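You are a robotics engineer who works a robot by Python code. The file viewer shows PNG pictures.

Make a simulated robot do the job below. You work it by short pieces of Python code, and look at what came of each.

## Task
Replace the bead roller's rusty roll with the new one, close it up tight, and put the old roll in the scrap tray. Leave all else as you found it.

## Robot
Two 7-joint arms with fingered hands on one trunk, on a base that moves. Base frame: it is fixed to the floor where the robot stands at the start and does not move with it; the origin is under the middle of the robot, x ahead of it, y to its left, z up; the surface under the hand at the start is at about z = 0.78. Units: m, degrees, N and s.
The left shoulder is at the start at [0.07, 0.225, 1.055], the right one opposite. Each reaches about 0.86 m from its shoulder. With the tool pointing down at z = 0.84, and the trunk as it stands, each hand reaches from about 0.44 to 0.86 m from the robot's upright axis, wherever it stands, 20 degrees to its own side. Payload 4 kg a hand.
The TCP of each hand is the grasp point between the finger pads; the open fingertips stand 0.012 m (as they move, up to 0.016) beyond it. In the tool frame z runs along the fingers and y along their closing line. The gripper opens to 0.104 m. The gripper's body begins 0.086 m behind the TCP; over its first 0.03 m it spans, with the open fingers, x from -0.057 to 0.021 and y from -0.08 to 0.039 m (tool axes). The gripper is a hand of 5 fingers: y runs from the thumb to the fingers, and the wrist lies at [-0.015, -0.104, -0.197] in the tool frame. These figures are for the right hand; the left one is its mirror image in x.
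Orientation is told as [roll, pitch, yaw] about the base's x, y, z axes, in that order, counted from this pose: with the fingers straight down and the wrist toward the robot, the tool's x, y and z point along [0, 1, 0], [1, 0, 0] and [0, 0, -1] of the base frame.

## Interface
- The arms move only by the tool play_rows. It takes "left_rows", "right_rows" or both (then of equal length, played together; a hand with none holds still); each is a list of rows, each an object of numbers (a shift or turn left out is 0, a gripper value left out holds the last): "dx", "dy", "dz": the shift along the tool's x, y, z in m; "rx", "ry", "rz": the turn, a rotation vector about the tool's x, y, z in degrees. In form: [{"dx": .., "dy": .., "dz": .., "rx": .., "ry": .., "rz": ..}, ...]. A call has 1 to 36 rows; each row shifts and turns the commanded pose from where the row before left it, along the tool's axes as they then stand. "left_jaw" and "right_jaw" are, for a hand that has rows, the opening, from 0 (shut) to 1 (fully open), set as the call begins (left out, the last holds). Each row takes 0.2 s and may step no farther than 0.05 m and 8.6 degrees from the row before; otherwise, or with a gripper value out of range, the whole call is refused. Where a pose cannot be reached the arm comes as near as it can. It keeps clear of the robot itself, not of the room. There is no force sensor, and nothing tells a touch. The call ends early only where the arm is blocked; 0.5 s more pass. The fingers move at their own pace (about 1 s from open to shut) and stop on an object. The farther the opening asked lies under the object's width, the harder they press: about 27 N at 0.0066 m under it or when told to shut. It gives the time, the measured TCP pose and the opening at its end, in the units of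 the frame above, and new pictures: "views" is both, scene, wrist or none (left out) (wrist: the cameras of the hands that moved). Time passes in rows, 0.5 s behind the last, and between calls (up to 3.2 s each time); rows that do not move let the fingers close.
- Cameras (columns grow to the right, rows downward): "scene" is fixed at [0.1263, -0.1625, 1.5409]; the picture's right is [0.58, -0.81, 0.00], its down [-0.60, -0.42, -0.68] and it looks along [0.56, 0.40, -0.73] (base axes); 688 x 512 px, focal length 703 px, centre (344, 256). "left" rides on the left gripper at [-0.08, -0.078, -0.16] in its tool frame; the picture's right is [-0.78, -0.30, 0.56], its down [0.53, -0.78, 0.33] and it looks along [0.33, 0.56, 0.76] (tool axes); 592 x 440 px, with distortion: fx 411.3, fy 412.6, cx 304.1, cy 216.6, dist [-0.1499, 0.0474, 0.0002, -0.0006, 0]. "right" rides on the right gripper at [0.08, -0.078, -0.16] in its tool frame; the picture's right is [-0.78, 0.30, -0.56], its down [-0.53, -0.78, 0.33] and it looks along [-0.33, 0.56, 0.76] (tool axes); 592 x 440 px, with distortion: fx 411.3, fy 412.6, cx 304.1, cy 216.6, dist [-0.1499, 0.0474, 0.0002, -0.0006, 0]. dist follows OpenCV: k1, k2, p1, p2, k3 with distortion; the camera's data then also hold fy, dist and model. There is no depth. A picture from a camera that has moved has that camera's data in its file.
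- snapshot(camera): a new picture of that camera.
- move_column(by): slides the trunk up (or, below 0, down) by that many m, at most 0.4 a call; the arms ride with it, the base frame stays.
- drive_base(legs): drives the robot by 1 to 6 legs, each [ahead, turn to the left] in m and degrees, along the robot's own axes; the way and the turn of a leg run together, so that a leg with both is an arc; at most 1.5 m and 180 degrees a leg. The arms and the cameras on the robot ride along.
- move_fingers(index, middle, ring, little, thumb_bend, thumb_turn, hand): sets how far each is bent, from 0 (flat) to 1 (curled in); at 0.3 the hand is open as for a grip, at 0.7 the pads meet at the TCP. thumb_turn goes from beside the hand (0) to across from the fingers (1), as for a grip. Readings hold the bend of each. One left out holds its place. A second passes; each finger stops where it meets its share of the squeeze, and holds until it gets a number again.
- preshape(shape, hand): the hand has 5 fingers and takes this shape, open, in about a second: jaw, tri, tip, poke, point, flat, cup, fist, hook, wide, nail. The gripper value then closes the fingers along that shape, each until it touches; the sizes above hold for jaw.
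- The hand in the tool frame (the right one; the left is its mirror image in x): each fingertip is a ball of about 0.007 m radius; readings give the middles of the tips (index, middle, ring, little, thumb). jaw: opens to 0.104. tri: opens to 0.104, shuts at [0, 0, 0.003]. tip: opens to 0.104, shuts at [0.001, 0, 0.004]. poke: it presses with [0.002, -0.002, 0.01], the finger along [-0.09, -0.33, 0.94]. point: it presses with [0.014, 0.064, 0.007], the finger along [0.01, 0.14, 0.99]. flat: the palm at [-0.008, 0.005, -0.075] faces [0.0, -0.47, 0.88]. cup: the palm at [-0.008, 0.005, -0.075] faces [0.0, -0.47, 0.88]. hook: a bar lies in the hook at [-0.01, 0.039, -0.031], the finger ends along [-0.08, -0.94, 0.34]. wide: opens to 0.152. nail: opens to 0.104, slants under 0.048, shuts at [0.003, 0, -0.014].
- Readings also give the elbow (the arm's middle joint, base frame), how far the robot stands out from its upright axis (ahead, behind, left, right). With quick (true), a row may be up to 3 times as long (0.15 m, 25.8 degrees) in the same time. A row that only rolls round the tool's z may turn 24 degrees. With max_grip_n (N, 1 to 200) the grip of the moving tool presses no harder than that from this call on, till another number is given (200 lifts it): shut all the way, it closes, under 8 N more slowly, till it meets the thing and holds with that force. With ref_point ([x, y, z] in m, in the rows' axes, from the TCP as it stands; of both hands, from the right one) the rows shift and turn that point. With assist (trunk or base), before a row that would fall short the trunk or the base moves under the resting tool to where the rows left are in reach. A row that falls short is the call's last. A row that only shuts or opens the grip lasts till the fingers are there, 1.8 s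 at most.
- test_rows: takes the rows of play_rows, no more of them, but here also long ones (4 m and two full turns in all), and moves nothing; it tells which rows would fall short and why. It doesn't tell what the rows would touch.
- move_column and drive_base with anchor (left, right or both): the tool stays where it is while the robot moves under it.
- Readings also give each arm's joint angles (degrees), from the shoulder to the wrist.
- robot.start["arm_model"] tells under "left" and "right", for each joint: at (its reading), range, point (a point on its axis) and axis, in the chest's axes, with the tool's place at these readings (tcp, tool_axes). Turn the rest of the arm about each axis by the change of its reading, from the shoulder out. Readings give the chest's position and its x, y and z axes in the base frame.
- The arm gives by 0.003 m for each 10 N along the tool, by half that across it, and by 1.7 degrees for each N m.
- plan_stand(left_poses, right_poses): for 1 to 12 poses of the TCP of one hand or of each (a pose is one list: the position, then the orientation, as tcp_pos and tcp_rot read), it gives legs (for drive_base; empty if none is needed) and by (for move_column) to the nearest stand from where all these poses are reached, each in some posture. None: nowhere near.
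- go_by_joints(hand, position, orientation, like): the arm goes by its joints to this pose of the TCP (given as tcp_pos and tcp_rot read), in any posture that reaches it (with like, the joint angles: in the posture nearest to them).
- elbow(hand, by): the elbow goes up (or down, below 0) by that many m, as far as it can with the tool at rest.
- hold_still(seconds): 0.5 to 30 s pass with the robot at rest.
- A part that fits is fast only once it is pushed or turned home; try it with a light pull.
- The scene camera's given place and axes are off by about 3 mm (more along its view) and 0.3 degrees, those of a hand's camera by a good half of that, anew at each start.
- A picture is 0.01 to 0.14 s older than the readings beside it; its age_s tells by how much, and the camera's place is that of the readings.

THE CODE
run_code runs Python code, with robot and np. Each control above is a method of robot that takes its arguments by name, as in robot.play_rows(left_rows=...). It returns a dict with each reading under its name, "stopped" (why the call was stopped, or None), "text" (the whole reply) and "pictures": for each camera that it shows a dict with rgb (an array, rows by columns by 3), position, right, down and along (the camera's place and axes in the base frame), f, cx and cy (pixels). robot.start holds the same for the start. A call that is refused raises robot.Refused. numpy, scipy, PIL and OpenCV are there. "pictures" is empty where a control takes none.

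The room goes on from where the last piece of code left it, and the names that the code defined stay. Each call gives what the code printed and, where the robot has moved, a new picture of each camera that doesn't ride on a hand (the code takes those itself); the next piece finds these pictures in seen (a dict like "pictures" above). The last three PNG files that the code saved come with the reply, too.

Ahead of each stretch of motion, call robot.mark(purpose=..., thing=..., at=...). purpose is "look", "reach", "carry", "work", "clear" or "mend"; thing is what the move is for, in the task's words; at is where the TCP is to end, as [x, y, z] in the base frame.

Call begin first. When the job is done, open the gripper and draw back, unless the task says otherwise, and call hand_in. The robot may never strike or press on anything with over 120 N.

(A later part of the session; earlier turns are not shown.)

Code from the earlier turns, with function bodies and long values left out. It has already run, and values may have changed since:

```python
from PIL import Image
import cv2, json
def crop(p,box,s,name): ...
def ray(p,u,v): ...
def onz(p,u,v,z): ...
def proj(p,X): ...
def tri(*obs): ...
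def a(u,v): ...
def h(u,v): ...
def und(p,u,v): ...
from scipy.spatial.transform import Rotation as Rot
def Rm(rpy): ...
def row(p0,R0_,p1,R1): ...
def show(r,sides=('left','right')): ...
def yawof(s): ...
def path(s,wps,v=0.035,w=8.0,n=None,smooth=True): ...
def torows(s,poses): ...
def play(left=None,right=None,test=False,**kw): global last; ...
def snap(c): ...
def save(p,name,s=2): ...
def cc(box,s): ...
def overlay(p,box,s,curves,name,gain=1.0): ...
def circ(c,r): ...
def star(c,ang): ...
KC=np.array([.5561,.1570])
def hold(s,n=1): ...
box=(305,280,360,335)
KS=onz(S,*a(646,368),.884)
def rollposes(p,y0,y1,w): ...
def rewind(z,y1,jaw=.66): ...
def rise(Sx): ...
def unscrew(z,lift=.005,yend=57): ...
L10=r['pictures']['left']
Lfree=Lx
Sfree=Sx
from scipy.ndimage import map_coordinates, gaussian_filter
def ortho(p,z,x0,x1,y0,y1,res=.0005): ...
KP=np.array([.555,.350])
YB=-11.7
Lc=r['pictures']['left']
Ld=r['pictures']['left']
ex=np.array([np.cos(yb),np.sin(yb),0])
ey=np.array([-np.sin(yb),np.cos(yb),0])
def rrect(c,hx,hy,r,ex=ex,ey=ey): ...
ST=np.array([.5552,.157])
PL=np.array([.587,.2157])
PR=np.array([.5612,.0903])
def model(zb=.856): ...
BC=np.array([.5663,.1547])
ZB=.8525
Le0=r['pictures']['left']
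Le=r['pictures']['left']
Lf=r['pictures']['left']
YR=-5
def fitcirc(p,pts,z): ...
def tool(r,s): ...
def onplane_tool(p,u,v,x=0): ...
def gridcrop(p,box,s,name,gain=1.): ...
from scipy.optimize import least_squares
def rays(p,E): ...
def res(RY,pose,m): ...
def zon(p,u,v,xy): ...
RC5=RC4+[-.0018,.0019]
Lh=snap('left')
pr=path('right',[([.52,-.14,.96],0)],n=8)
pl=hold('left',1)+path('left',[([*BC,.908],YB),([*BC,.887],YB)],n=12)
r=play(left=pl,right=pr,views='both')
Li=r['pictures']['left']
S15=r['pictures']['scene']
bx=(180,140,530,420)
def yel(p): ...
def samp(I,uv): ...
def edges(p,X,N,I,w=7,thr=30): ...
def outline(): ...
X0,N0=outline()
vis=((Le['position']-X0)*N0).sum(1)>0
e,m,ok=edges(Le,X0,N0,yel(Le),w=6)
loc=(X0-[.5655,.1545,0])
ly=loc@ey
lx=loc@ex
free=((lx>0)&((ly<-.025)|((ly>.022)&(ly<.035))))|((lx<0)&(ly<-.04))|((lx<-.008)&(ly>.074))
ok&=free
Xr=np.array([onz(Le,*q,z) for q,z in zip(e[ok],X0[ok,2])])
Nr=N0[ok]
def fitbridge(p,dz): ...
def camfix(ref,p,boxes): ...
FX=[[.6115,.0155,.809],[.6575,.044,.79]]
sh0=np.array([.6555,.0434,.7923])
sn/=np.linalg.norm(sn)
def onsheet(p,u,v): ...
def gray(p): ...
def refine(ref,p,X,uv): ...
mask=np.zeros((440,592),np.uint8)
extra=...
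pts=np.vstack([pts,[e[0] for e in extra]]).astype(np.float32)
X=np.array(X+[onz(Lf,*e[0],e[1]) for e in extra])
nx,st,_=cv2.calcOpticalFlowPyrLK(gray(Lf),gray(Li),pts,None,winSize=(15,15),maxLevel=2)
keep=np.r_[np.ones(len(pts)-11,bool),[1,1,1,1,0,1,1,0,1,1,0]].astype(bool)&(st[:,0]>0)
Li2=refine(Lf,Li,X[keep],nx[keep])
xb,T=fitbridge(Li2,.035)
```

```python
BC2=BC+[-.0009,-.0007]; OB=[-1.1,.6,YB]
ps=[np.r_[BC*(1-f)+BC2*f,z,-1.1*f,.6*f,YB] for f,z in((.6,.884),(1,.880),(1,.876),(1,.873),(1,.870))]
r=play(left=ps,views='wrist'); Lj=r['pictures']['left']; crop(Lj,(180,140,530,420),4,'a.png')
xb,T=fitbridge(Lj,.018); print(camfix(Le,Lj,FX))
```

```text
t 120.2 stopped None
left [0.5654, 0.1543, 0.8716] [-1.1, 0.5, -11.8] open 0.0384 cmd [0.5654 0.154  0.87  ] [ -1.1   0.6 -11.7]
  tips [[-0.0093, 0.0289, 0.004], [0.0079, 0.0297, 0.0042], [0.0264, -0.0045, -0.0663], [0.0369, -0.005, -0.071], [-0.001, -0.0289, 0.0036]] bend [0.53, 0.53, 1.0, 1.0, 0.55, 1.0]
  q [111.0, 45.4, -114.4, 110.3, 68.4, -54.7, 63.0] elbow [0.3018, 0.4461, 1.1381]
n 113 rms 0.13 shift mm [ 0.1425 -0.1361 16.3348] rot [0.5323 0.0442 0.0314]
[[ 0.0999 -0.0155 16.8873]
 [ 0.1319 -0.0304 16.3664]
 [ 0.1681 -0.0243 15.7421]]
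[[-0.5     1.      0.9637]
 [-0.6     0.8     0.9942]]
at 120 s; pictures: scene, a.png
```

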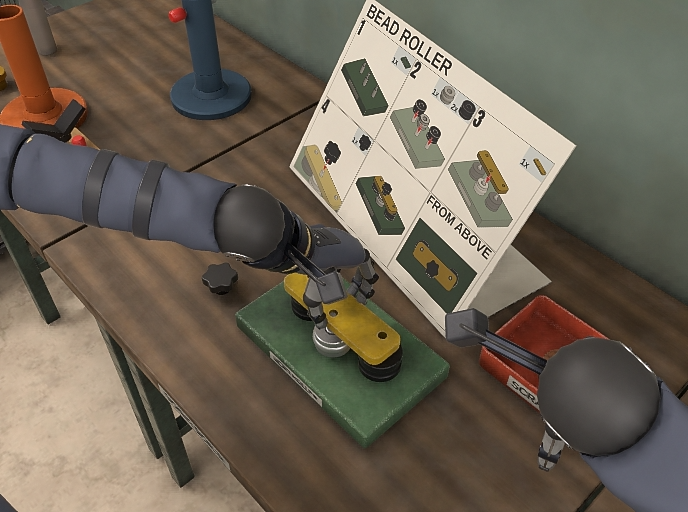

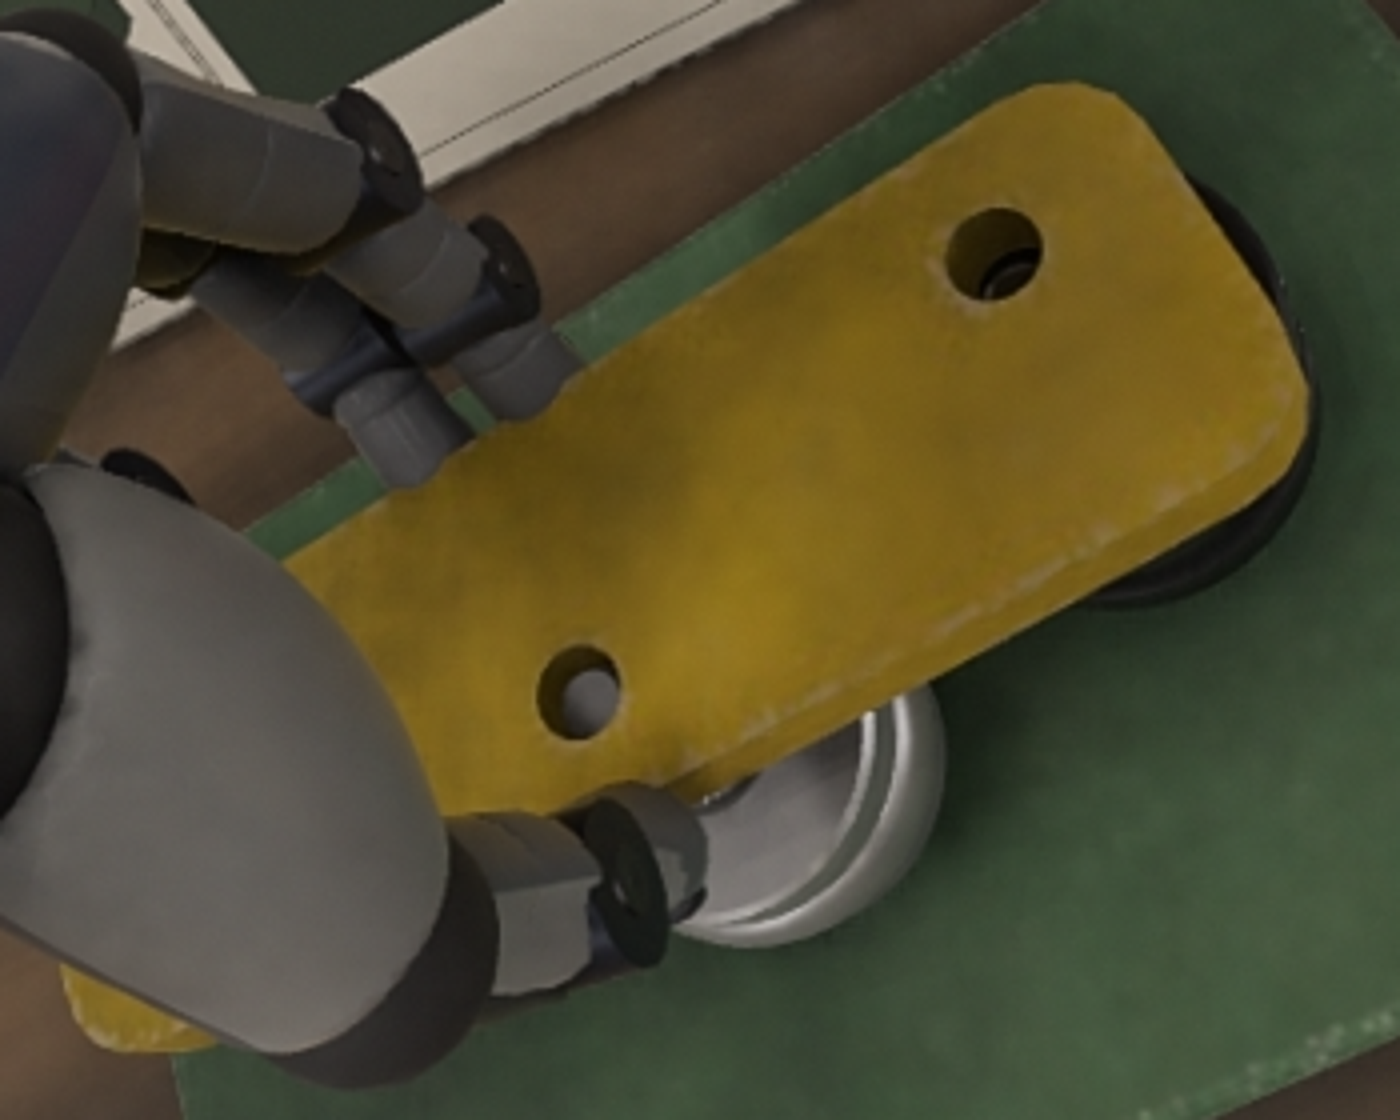

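```python
ps=[np.r_[BC2,z,OB] for z in (.868,.8655,.863)]
r=play(left=ps,views='wrist'); Lk=r['pictures']['left']
xb,T=fitbridge(Lk,.009)
if xb[2]<.0115:
    r=play(left=[np.r_[BC2,z,OB] for z in (.859,.855,.8525)],views='both'); Lk=r['pictures']['left']; xb,T=fitbridge(Lk,.0)
crop(Lk,(180,140,530,420),4,'a.png')
```

```text
t 121.1 stopped None
left [0.5655, 0.154, 0.8666] [-1.1, 0.3, -11.7] open 0.0384 cmd [0.5654 0.154  0.863 ] [ -1.1   0.6 -11.7]
  tips [[-0.0093, 0.0289, 0.004], [0.0084, 0.0288, 0.0046], [0.0264, -0.0045, -0.0663], [0.0369, -0.005, -0.071], [-0.001, -0.0289, 0.0036]] bend [0.53, 0.53, 1.0, 1.0, 0.55, 1.0]
  q [110.5, 45.3, -114.4, 110.3, 67.6, -54.5, 63.6] elbow [0.3017, 0.4472, 1.1353]
n 113 rms 0.13 shift mm [-1.2442  1.1426 12.8699] rot [ 0.1256 -0.0966 -0.0551]
[[-1.1652  1.148  13.0404]
 [-1.2215  1.1788 12.8581]
 [-1.2856  1.1732 12.7218]]
at 121 s; pictures: scene, a.png
```

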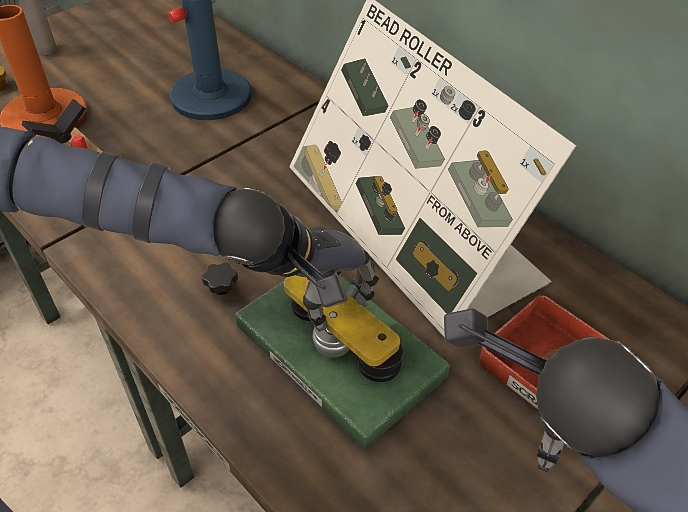

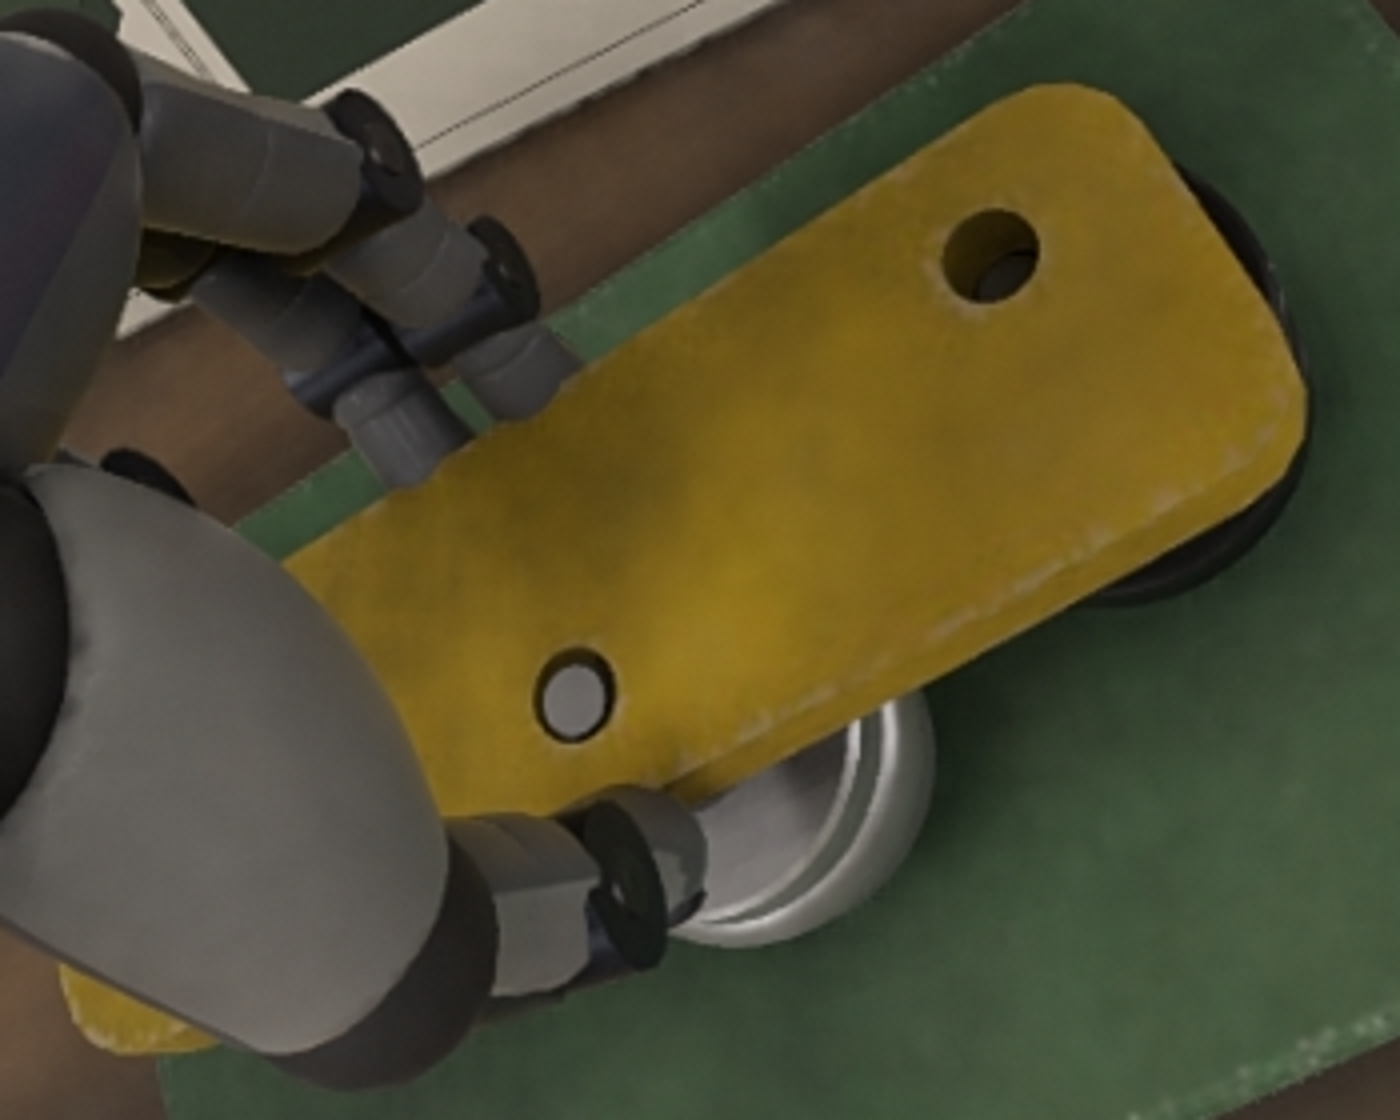

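```python
def refine_to(ref,p,poly,extra):
    mask=np.zeros((440,592),np.uint8); cv2.fillPoly(mask,[np.int32(poly)],255)
    pts=cv2.goodFeaturesToTrack(gray(ref),80,.05,8,mask=mask).reshape(-1,2)
    X=np.array([onsheet(ref,*q) for q in pts]+[onz(ref,*e[0],e[1]) for e in extra]); pts=np.vstack([pts,[e[0] for e in extra]]).astype(np.float32)
    g0=proj(p,X).astype(np.float32)
    nx,st,_=cv2.calcOpticalFlowPyrLK(gray(ref),gray(p),pts,g0.copy(),winSize=(13,13),maxLevel=1,flags=cv2.OPTFLOW_USE_INITIAL_FLOW)
    k=(st[:,0]>0)&(np.linalg.norm(nx-g0,axis=1)<5); print((nx-g0)[-len(extra):].round(1).tolist())
    return refine(ref,p,X[k],nx[k])
poly=[[10,5],[355,5],[405,102],[290,160],[240,158],[190,132],[120,160],[60,225],[10,180]]
extra=[((486,90),.809),((463,20),.82),((478,53),.786),((500,402),.809),((560,382),.809),((560,172),.809),((380,160),.809),((211,425),.809)]
for p,dz in((Lj,.016),(Lk,.013)):
    q=refine_to(Le,p,poly,extra); xb,T=fitbridge(q,dz)
Image.fromarray(np.vstack([np.hstack([overlay(p,b,12,[],'a.png',1.8) for p in(Le,Lj,Lk)]) for b in((405,182,445,222),(300,292,340,332))])).save('a.png')
```

```text
[[-0.4000000059604645, 2.0], [-0.10000000149011612, 2.0], [-0.0, 1.399999976158142], [-1.399999976158142, 0.800000011920929], [-1.2999999523162842, 0.6000000238418579], [-1.2000000476837158, 1.2999999523162842], [-1.100000023841858, 1.7999999523162842], [-0.6000000238418579, 1.600000023841858]]
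cam corr mm [-0.1862  0.114   0.2039] deg [-0.2171 -0.0355  0.0008] rms 0.21 68
n 113 rms 0.12 shift mm [ 0.0506 -0.6371 16.3755] rot [ 0.3179 -0.0389  0.0358]
[[ 0.0204 -0.5581 16.7299]
 [ 0.0572 -0.577  16.3825]
 [ 0.099  -0.5722 16.0165]]
[[-1.0, 4.300000190734863], [-0.4000000059604645, 4.199999809265137], [-0.10000000149011612, 3.200000047683716], [-2.299999952316284, 3.799999952316284], [-2.200000047683716, 4.0], [-1.5, 4.800000190734863], [-1.2000000476837158, 3.9000000953674316], [-0.5, 3.200000047683716]]
cam corr mm [ 1.1451 -1.5049  1.1353] deg [-0.136   0.0943  0.0407] rms 0.19 68
n 113 rms 0.13 shift mm [-0.4049 -0.6808 13.7139] rot [-0.023   0.03   -0.0202]
[[-0.3896 -0.6932 13.678 ]
 [-0.4103 -0.682  13.7183]
 [-0.4337 -0.6841 13.7419]]
at 121 s; pictures: a.png
```

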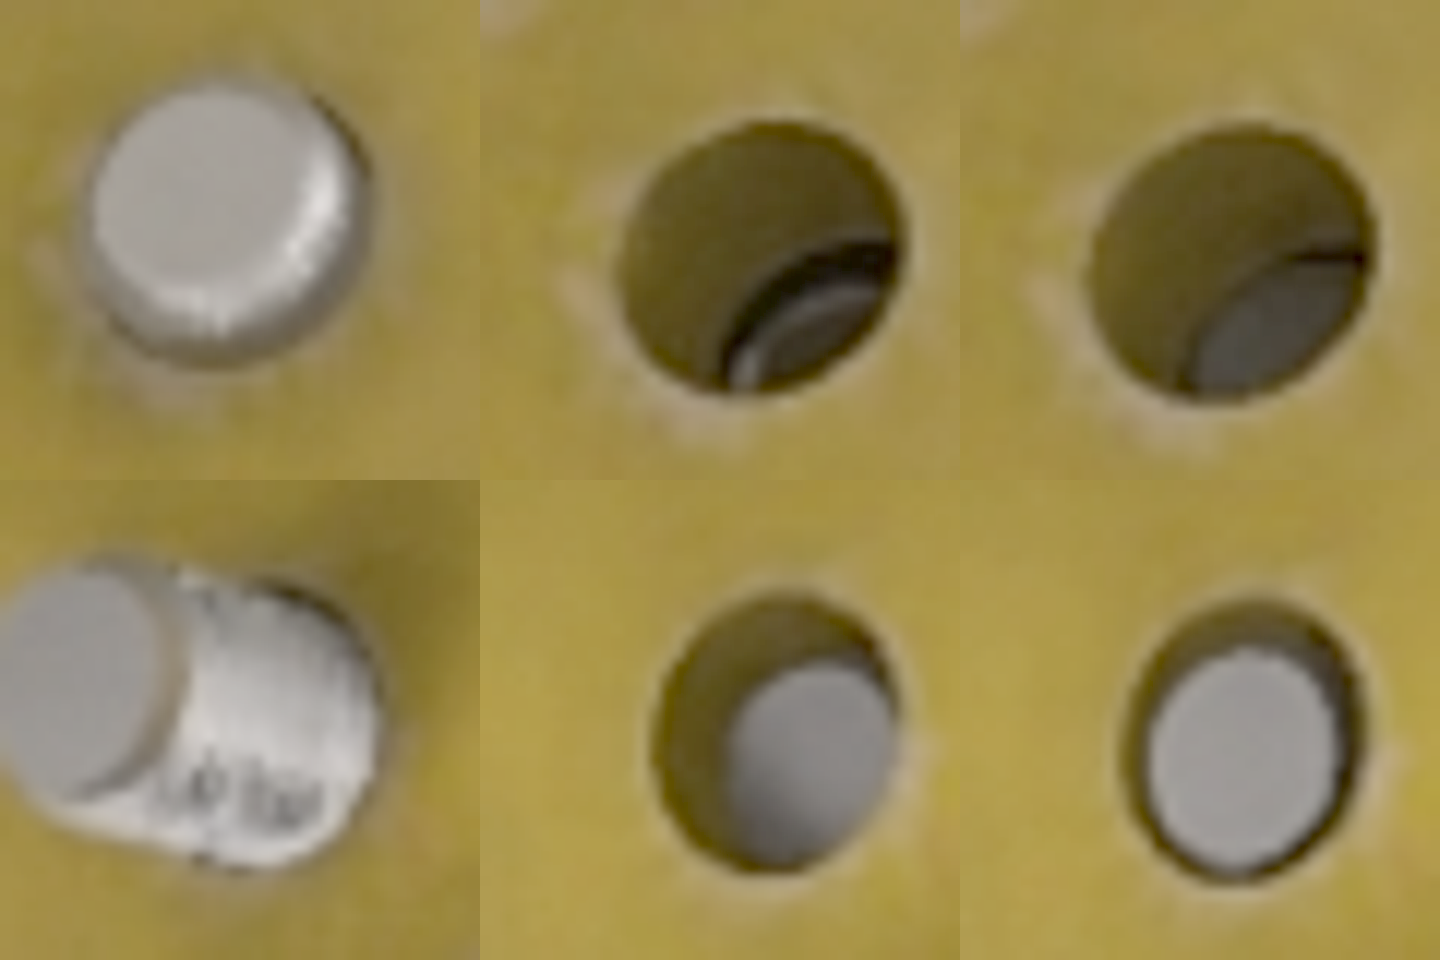

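```python
robot.mark(purpose='mend',thing='yellow bridge (line up with the pins)',at=[*BC2,.862])
BC3=BC2+[.0002,.0008]
ps=[np.r_[BC2,.8665,OB],np.r_[BC3,.8675,OB],np.r_[BC3,.8665,OB],np.r_[BC3,.8645,OB],np.r_[BC3,.862,OB]]
r=play(left=ps,views='wrist'); Lk=r['pictures']['left']
q=refine_to(Le,Lk,poly,extra); xb,T=fitbridge(q,.010)
crop(Lk,(180,140,530,420),4,'a.png')
```

```text
t 122.3 stopped None
left [0.5654, 0.1566, 0.8628] [-1.1, 0.5, -11.7] open 0.038 cmd [0.5656 0.1548 0.862 ] [ -1.1   0.6 -11.7]
  tips [[-0.0091, 0.0297, 0.0042], [0.0094, 0.0291, 0.0043], [0.0264, -0.0045, -0.0663], [0.0369, -0.005, -0.071], [0.0, -0.028, 0.002]] bend [0.52, 0.53, 1.0, 1.0, 0.55, 1.0]
  q [110.0, 45.5, -114.4, 110.4, 67.2, -54.4, 63.6] elbow [0.3001, 0.448, 1.1325]
[[-0.6000000238418579, 3.799999952316284], [0.10000000149011612, 3.0], [0.30000001192092896, 2.700000047683716], [-1.899999976158142, 4.599999904632568], [-1.7000000476837158, 4.199999809265137], [-1.100000023841858, 4.300000190734863], [-7.599999904632568, 7.5], [-2.4000000953674316, -0.4000000059604645]]
cam corr mm [ 0.9674 -1.4743 -0.2221] deg [-0.1748 -0.0067  0.1431] rms 0.47 69
n 112 rms 0.12 shift mm [-0.306  -0.2644  9.0439] rot [0.453  0.1497 0.311 ]
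[[-0.6696 -0.0555  9.4729]
 [-0.351  -0.2258  9.0908]
 [ 0.0102 -0.1901  8.5475]]
at 122 s; pictures: scene, a.png
```

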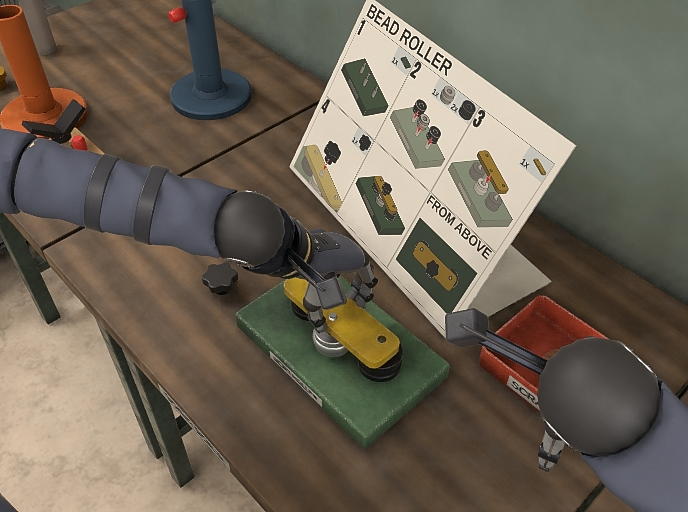

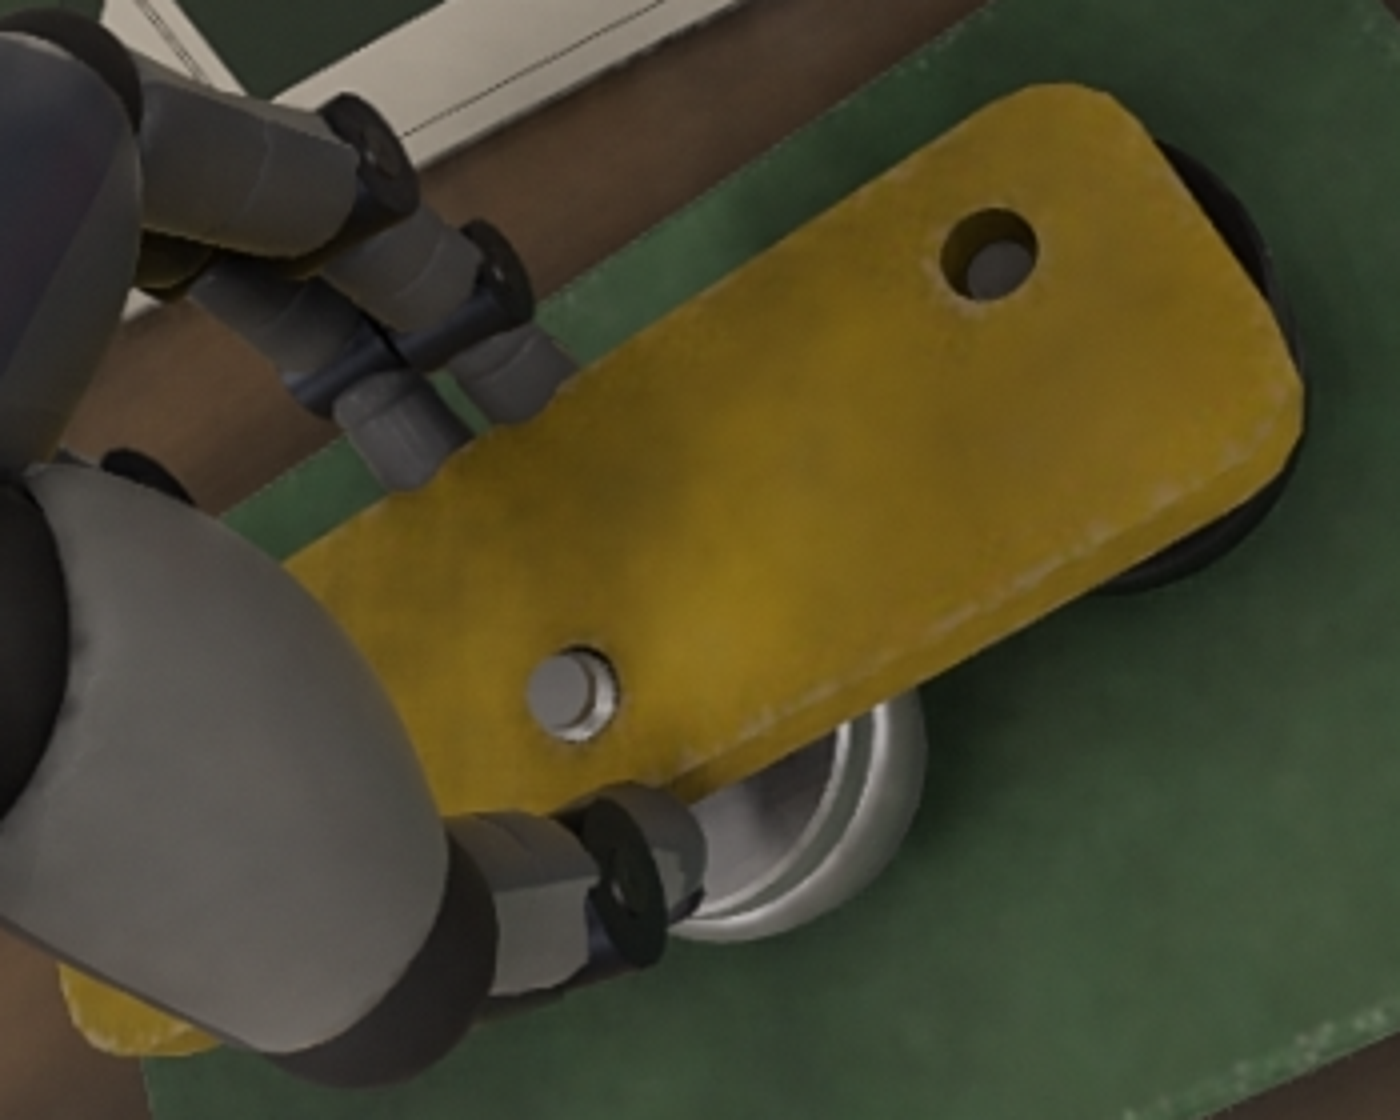

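```python
robot.mark(purpose='carry',thing='yellow bridge',at=[*BC3,.8515])
r=play(left=[np.r_[BC3,z,-1.3,.5,YB] for z in (.859,.856,.853,.8515)],views='both'); Lk=r['pictures']['left']; S16=r['pictures']['scene']
q=refine_to(Le,Lk,poly,extra); xb,T=fitbridge(q,.0)
crop(Lk,(180,140,530,420),4,'a.png')
```

```text
t 123.5 stopped None
left [0.5646, 0.1542, 0.8536] [-1.2, 0.3, -11.7] open 0.0379 cmd [0.5656 0.1548 0.8515] [ -1.3   0.5 -11.7]
  tips [[-0.0085, 0.0293, 0.0045], [0.0093, 0.0293, 0.0039], [0.0264, -0.0045, -0.0663], [0.0369, -0.005, -0.071], [0.0, -0.028, 0.002]] bend [0.52, 0.53, 1.0, 1.0, 0.55, 1.0]
  q [108.7, 45.5, -114.6, 110.5, 65.3, -53.7, 64.6] elbow [0.3034, 0.448, 1.1262]
[[-0.800000011920929, 3.200000047683716], [-0.6000000238418579, 3.5], [-0.30000001192092896, 2.799999952316284], [-2.200000047683716, 3.0], [-2.299999952316284, 3.799999952316284], [-1.600000023841858, 3.5], [15.300000190734863, -7.099999904632568], [1.2000000476837158, 22.700000762939453]]
cam corr mm [ 0.5897 -1.3081  0.9008] deg [-0.0868  0.0102  0.0292] rms 0.48 72
n 114 rms 0.12 shift mm [-0.4843 -0.4236 -0.2065] rot [-0.0122 -0.3228  0.1851]
[[-0.6148 -0.3569 -0.0989]
 [-0.4245 -0.4594 -0.2649]
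 [-0.2093 -0.4396 -0.2163]]
at 123 s; pictures: scene, a.png
```

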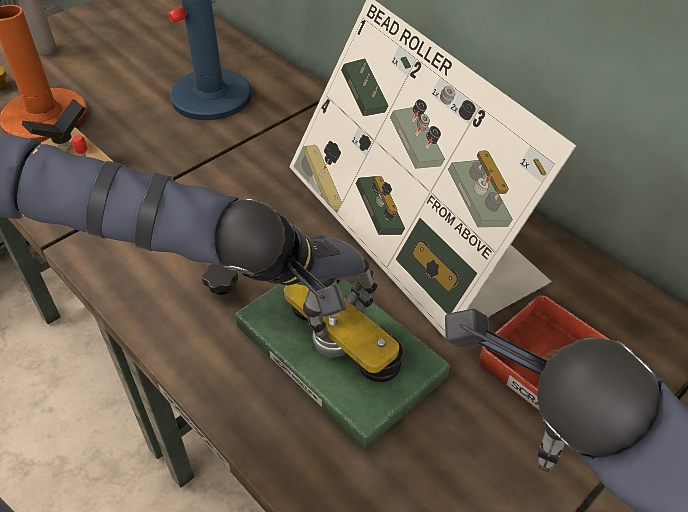

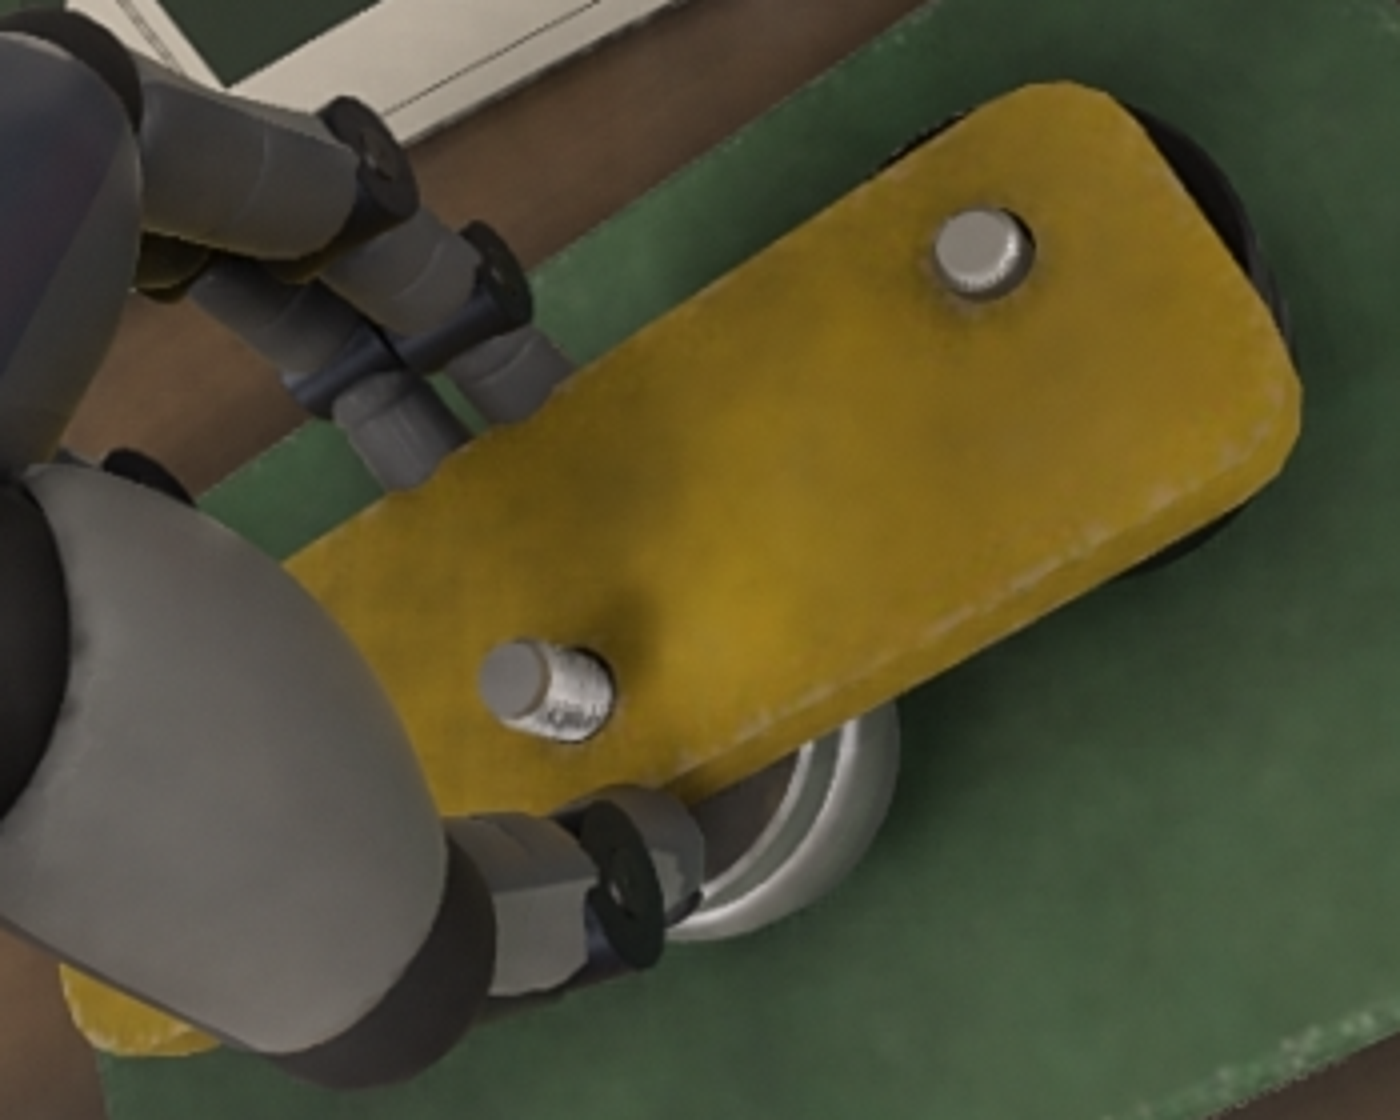

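```python
robot.mark(purpose='clear',thing='yellow bridge',at=[*BC3,.8515])
r=play(left=hold('left',2),left_jaw=.74)
robot.mark(purpose='reach',thing='knob of the bead roller',at=[*KP,.8075])
r=play(left=path('left',[([*BC3,.905],YB),([*KP,.895],YB),([*KP,.8075],YB)],v=.03),views='both'); Lm=r['pictures']['left']; S17=r['pictures']['scene']
Image.fromarray(np.hstack([overlay(x,(260,230,380,350),6,[],'b.png',1.5) for x in(Lc,Lm)])).save('b.png')
crop(S17,(265,255,425,400),7,'c.png')
```

```text
t 125.8 stopped None
left [0.5649, 0.1563, 0.852] [-1.1, 0.4, -11.8] open 0.0788 cmd [0.5656 0.1548 0.8515] [ -1.3   0.5 -11.7]
  tips [[-0.0088, 0.0464, 0.0042], [0.0078, 0.0459, 0.0048], [0.0253, -0.0069, -0.0553], [0.0364, -0.0087, -0.0613], [0.0004, -0.0477, 0.0034]] bend [0.4, 0.4, 0.95, 0.96, 0.4, 0.99]
  q [108.4, 45.5, -114.6, 110.3, 65.2, -53.6, 64.5] elbow [0.3045, 0.4488, 1.1247]
t 128.8 stopped None
left [0.554, 0.3485, 0.8091] [0.1, -0.2, -11.7] open 0.0788 cmd [0.555  0.35   0.8075] [  0.    0.  -11.7]
  tips [[-0.0088, 0.0464, 0.0042], [0.0078, 0.0459, 0.0048], [0.0253, -0.0069, -0.0553], [0.0364, -0.0087, -0.0613], [0.0004, -0.0477, 0.0034]] bend [0.4, 0.4, 0.95, 0.96, 0.4, 0.99]
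  q [105.8, 71.3, -118.3, 105.8, 72.2, -42.3, 31.6] elbow [0.1891, 0.5331, 1.079]
at 129 s; pictures: scene, b.png, c.png
```

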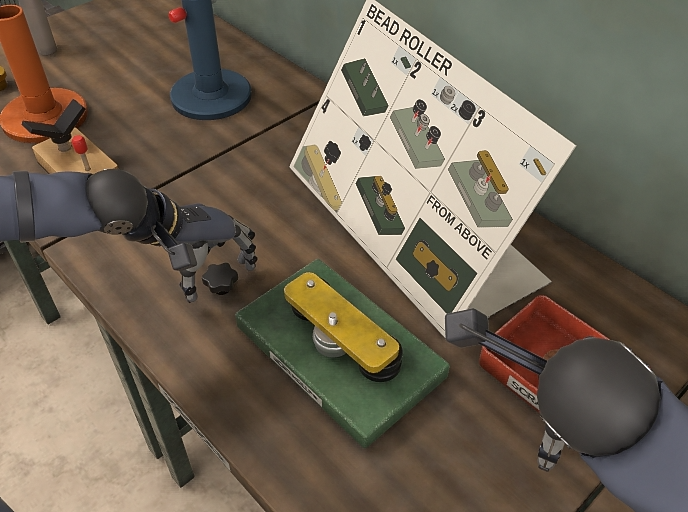

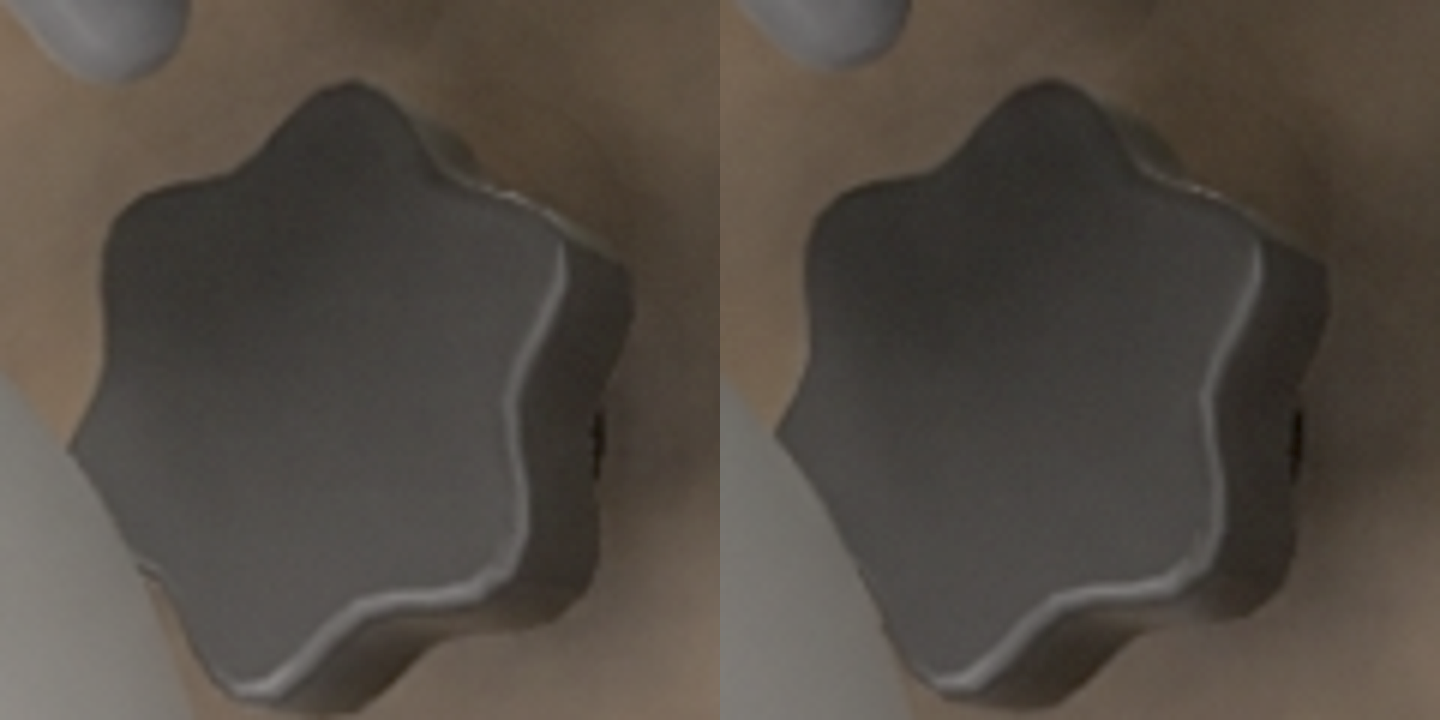

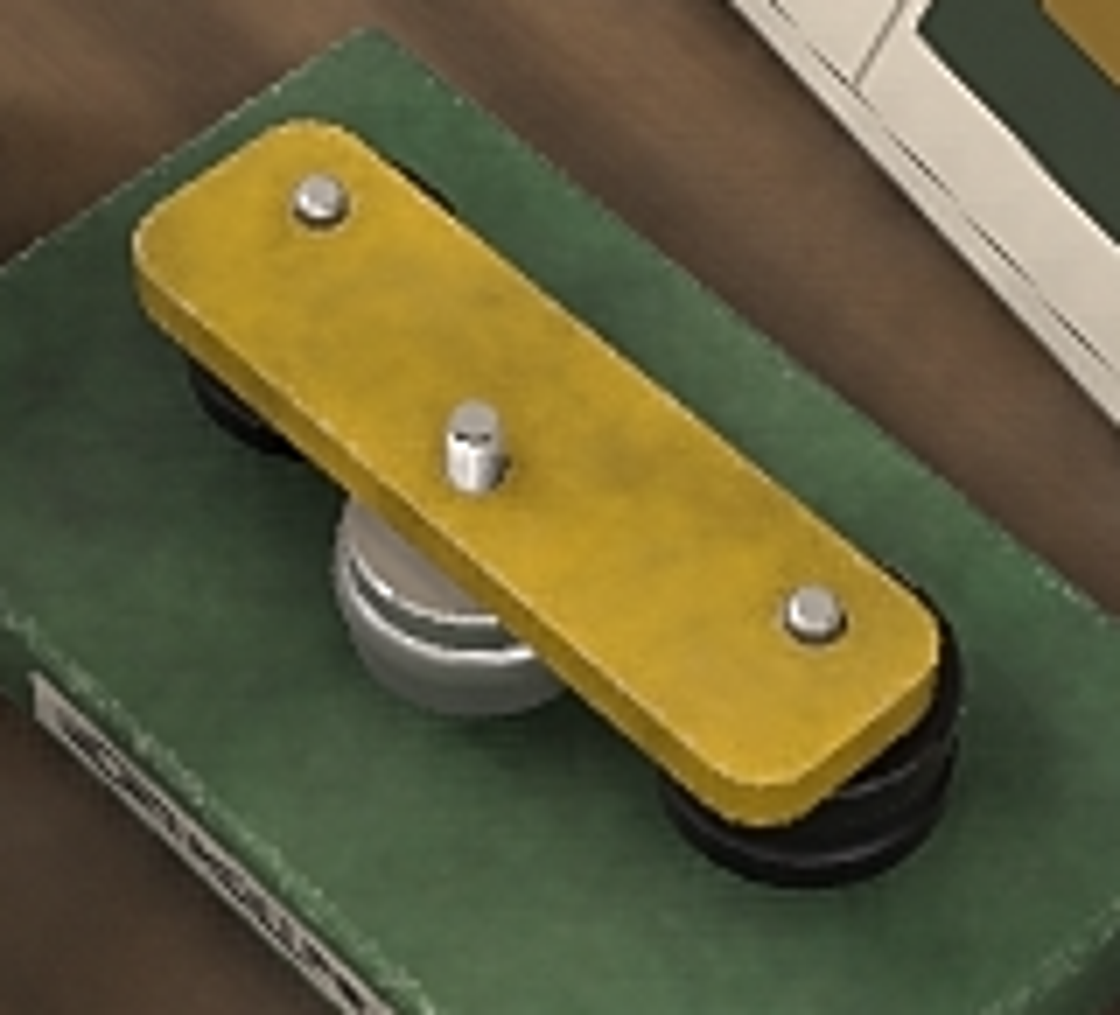

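```python
r=play(left=hold('left'),left_jaw=0.,views='wrist'); Ln=r['pictures']['left']
assert r['left_opening']>.028
robot.mark(purpose='carry',thing='knob of the bead roller',at=[*KC,.8865])
r=play(left=path('left',[([*KP,.91],YB),([*KC,.922],54),([*KC,.897],57)],v=.03,w=7),views='both'); Lo=r['pictures']['left']; S18=r['pictures']['scene']
Image.fromarray(np.vstack([np.hstack([overlay(x,(260,230,380,350),5,[],'b.png',1.5) for x in y]) for y in((L10,Lfree),(Ln,Lo))])).save('b.png')
Image.fromarray(np.hstack([overlay(x,box,12,[star(KS+[0,0,.015],24)],'a.png',1.7) for x in(Sfree,S18)])).save('a.png'); save(Lo,'c.png')
```

```text
t 130.7 stopped None
left [0.554, 0.3484, 0.8096] [0.1, -0.2, -11.7] open 0.0413 cmd [0.555  0.35   0.8075] [  0.    0.  -11.7]
  tips [[-0.0086, 0.0237, 0.0048], [0.0092, 0.026, 0.004], [0.0253, -0.0069, -0.0553], [0.0364, -0.0087, -0.0613], [-0.0006, -0.033, 0.0032]] bend [0.56, 0.56, 0.95, 0.96, 0.51, 1.0]
  q [105.9, 71.3, -118.3, 105.8, 72.2, -42.4, 31.7] elbow [0.1891, 0.5331, 1.079]
t 134.2 stopped None
left [0.5549, 0.1592, 0.8968] [-0.1, 0.0, 57.2] open 0.033 cmd [0.5561 0.157  0.897 ] [ 0.  0. 57.]
  tips [[-0.0077, 0.0235, 0.0042], [0.0086, 0.0221, 0.0033], [0.0245, -0.005, -0.0649], [0.0371, -0.0052, -0.071], [0.0002, -0.0306, 0.0028]] bend [0.58, 0.58, 1.0, 1.0, 0.55, 1.0]
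  q [113.1, 25.4, -112.6, 99.9, 79.0, -97.5, 127.0] elbow [0.3547, 0.3491, 1.1654]
at 134 s; pictures: scene, b.png, a.png, c.png
```

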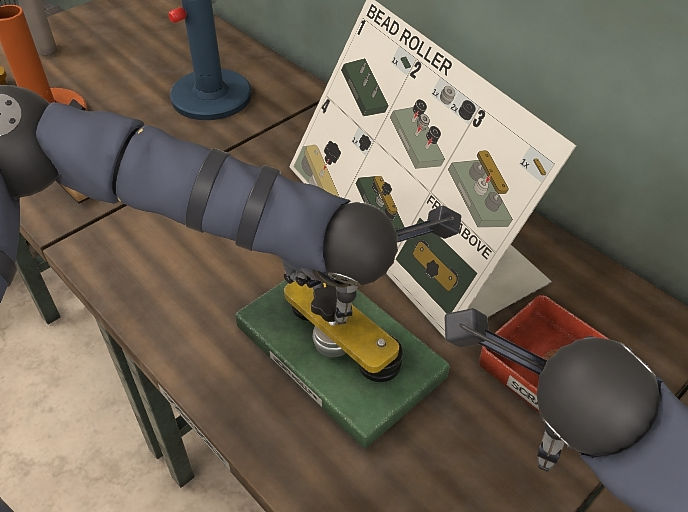

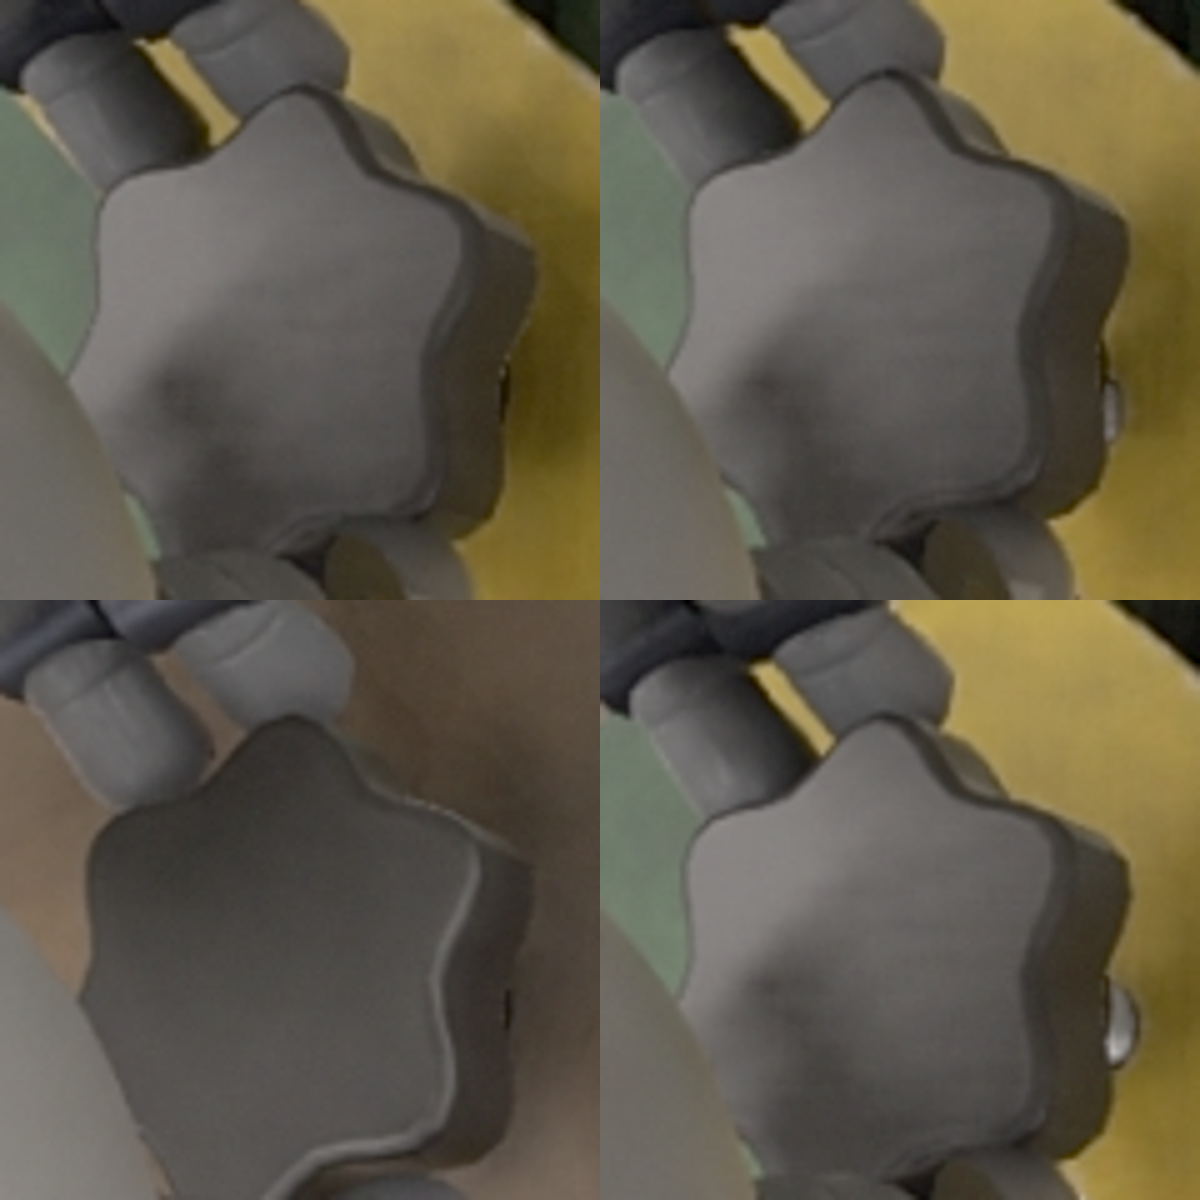

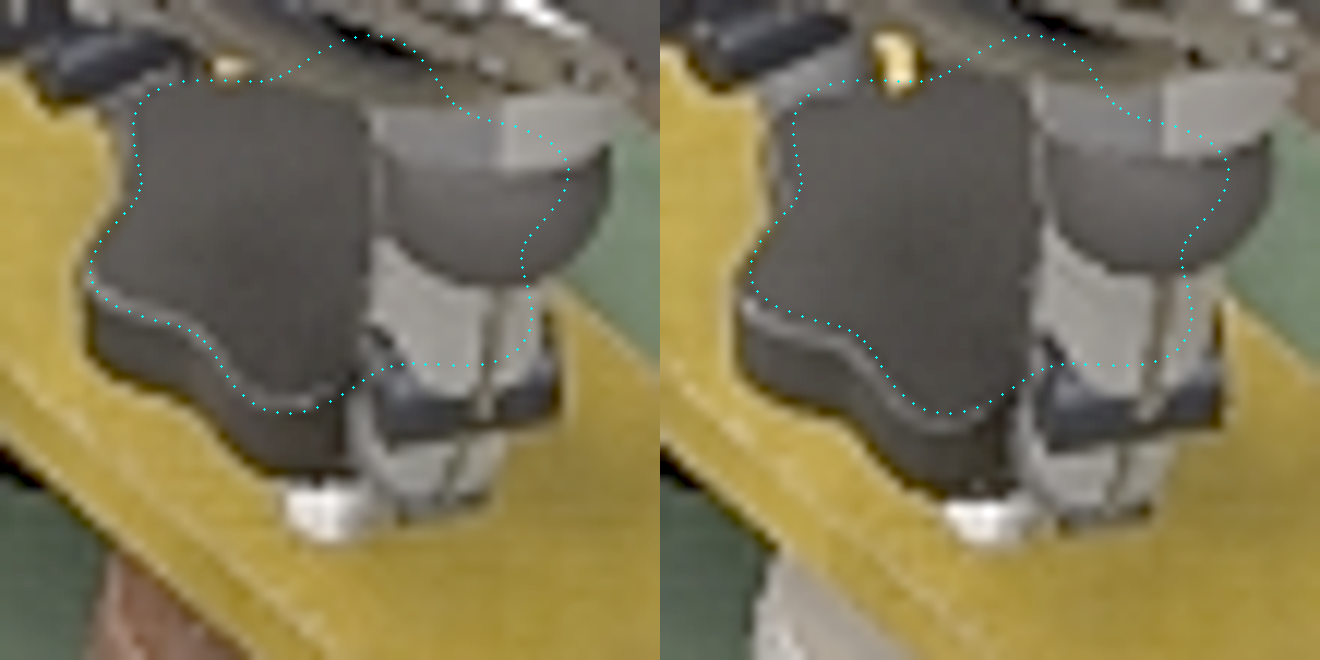

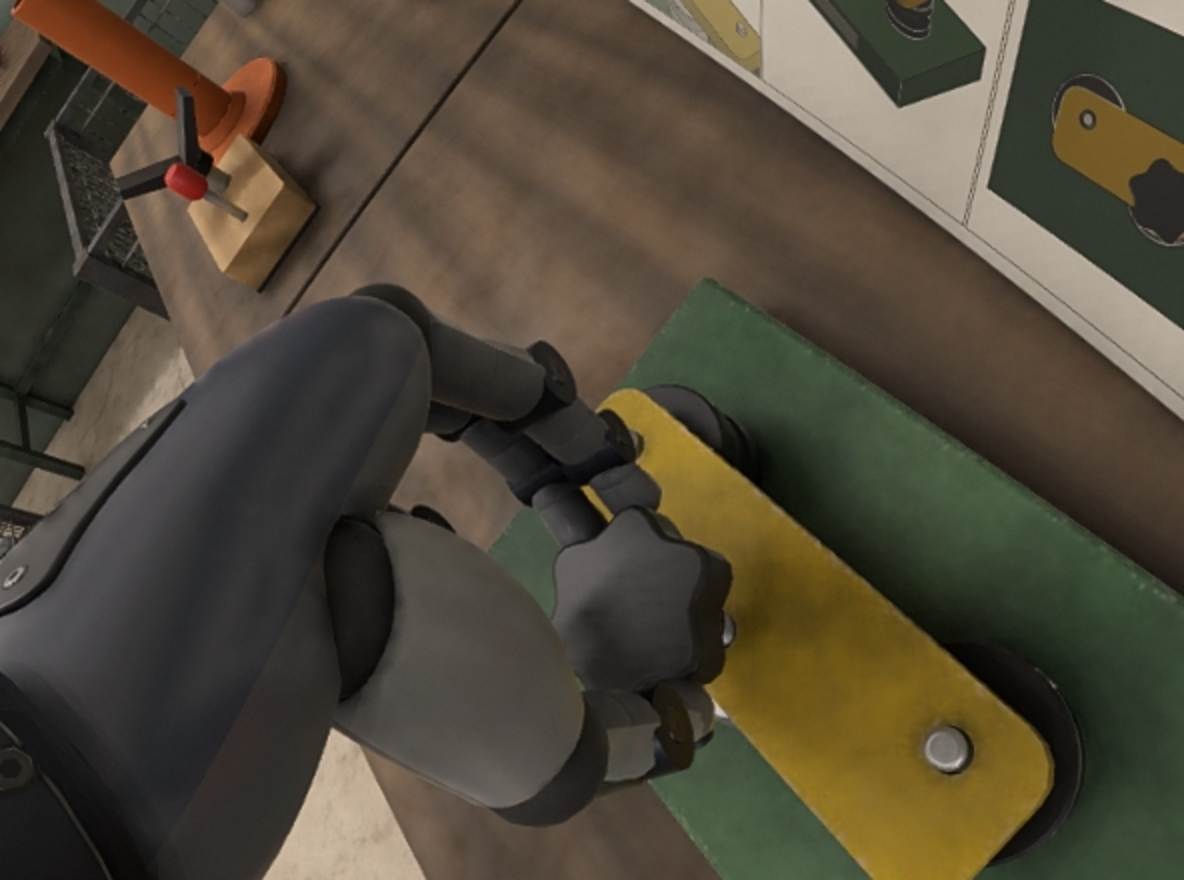

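```python
gridcrop(L10,(265,235,375,355),10,'a.png',1.6); gridcrop(Lo,(265,235,375,355),10,'b.png',1.6); gridcrop(Lfree,(265,235,375,355),10,'c.png',1.6)
```

```text
at 134 s; pictures: a.png, b.png, c.png
```

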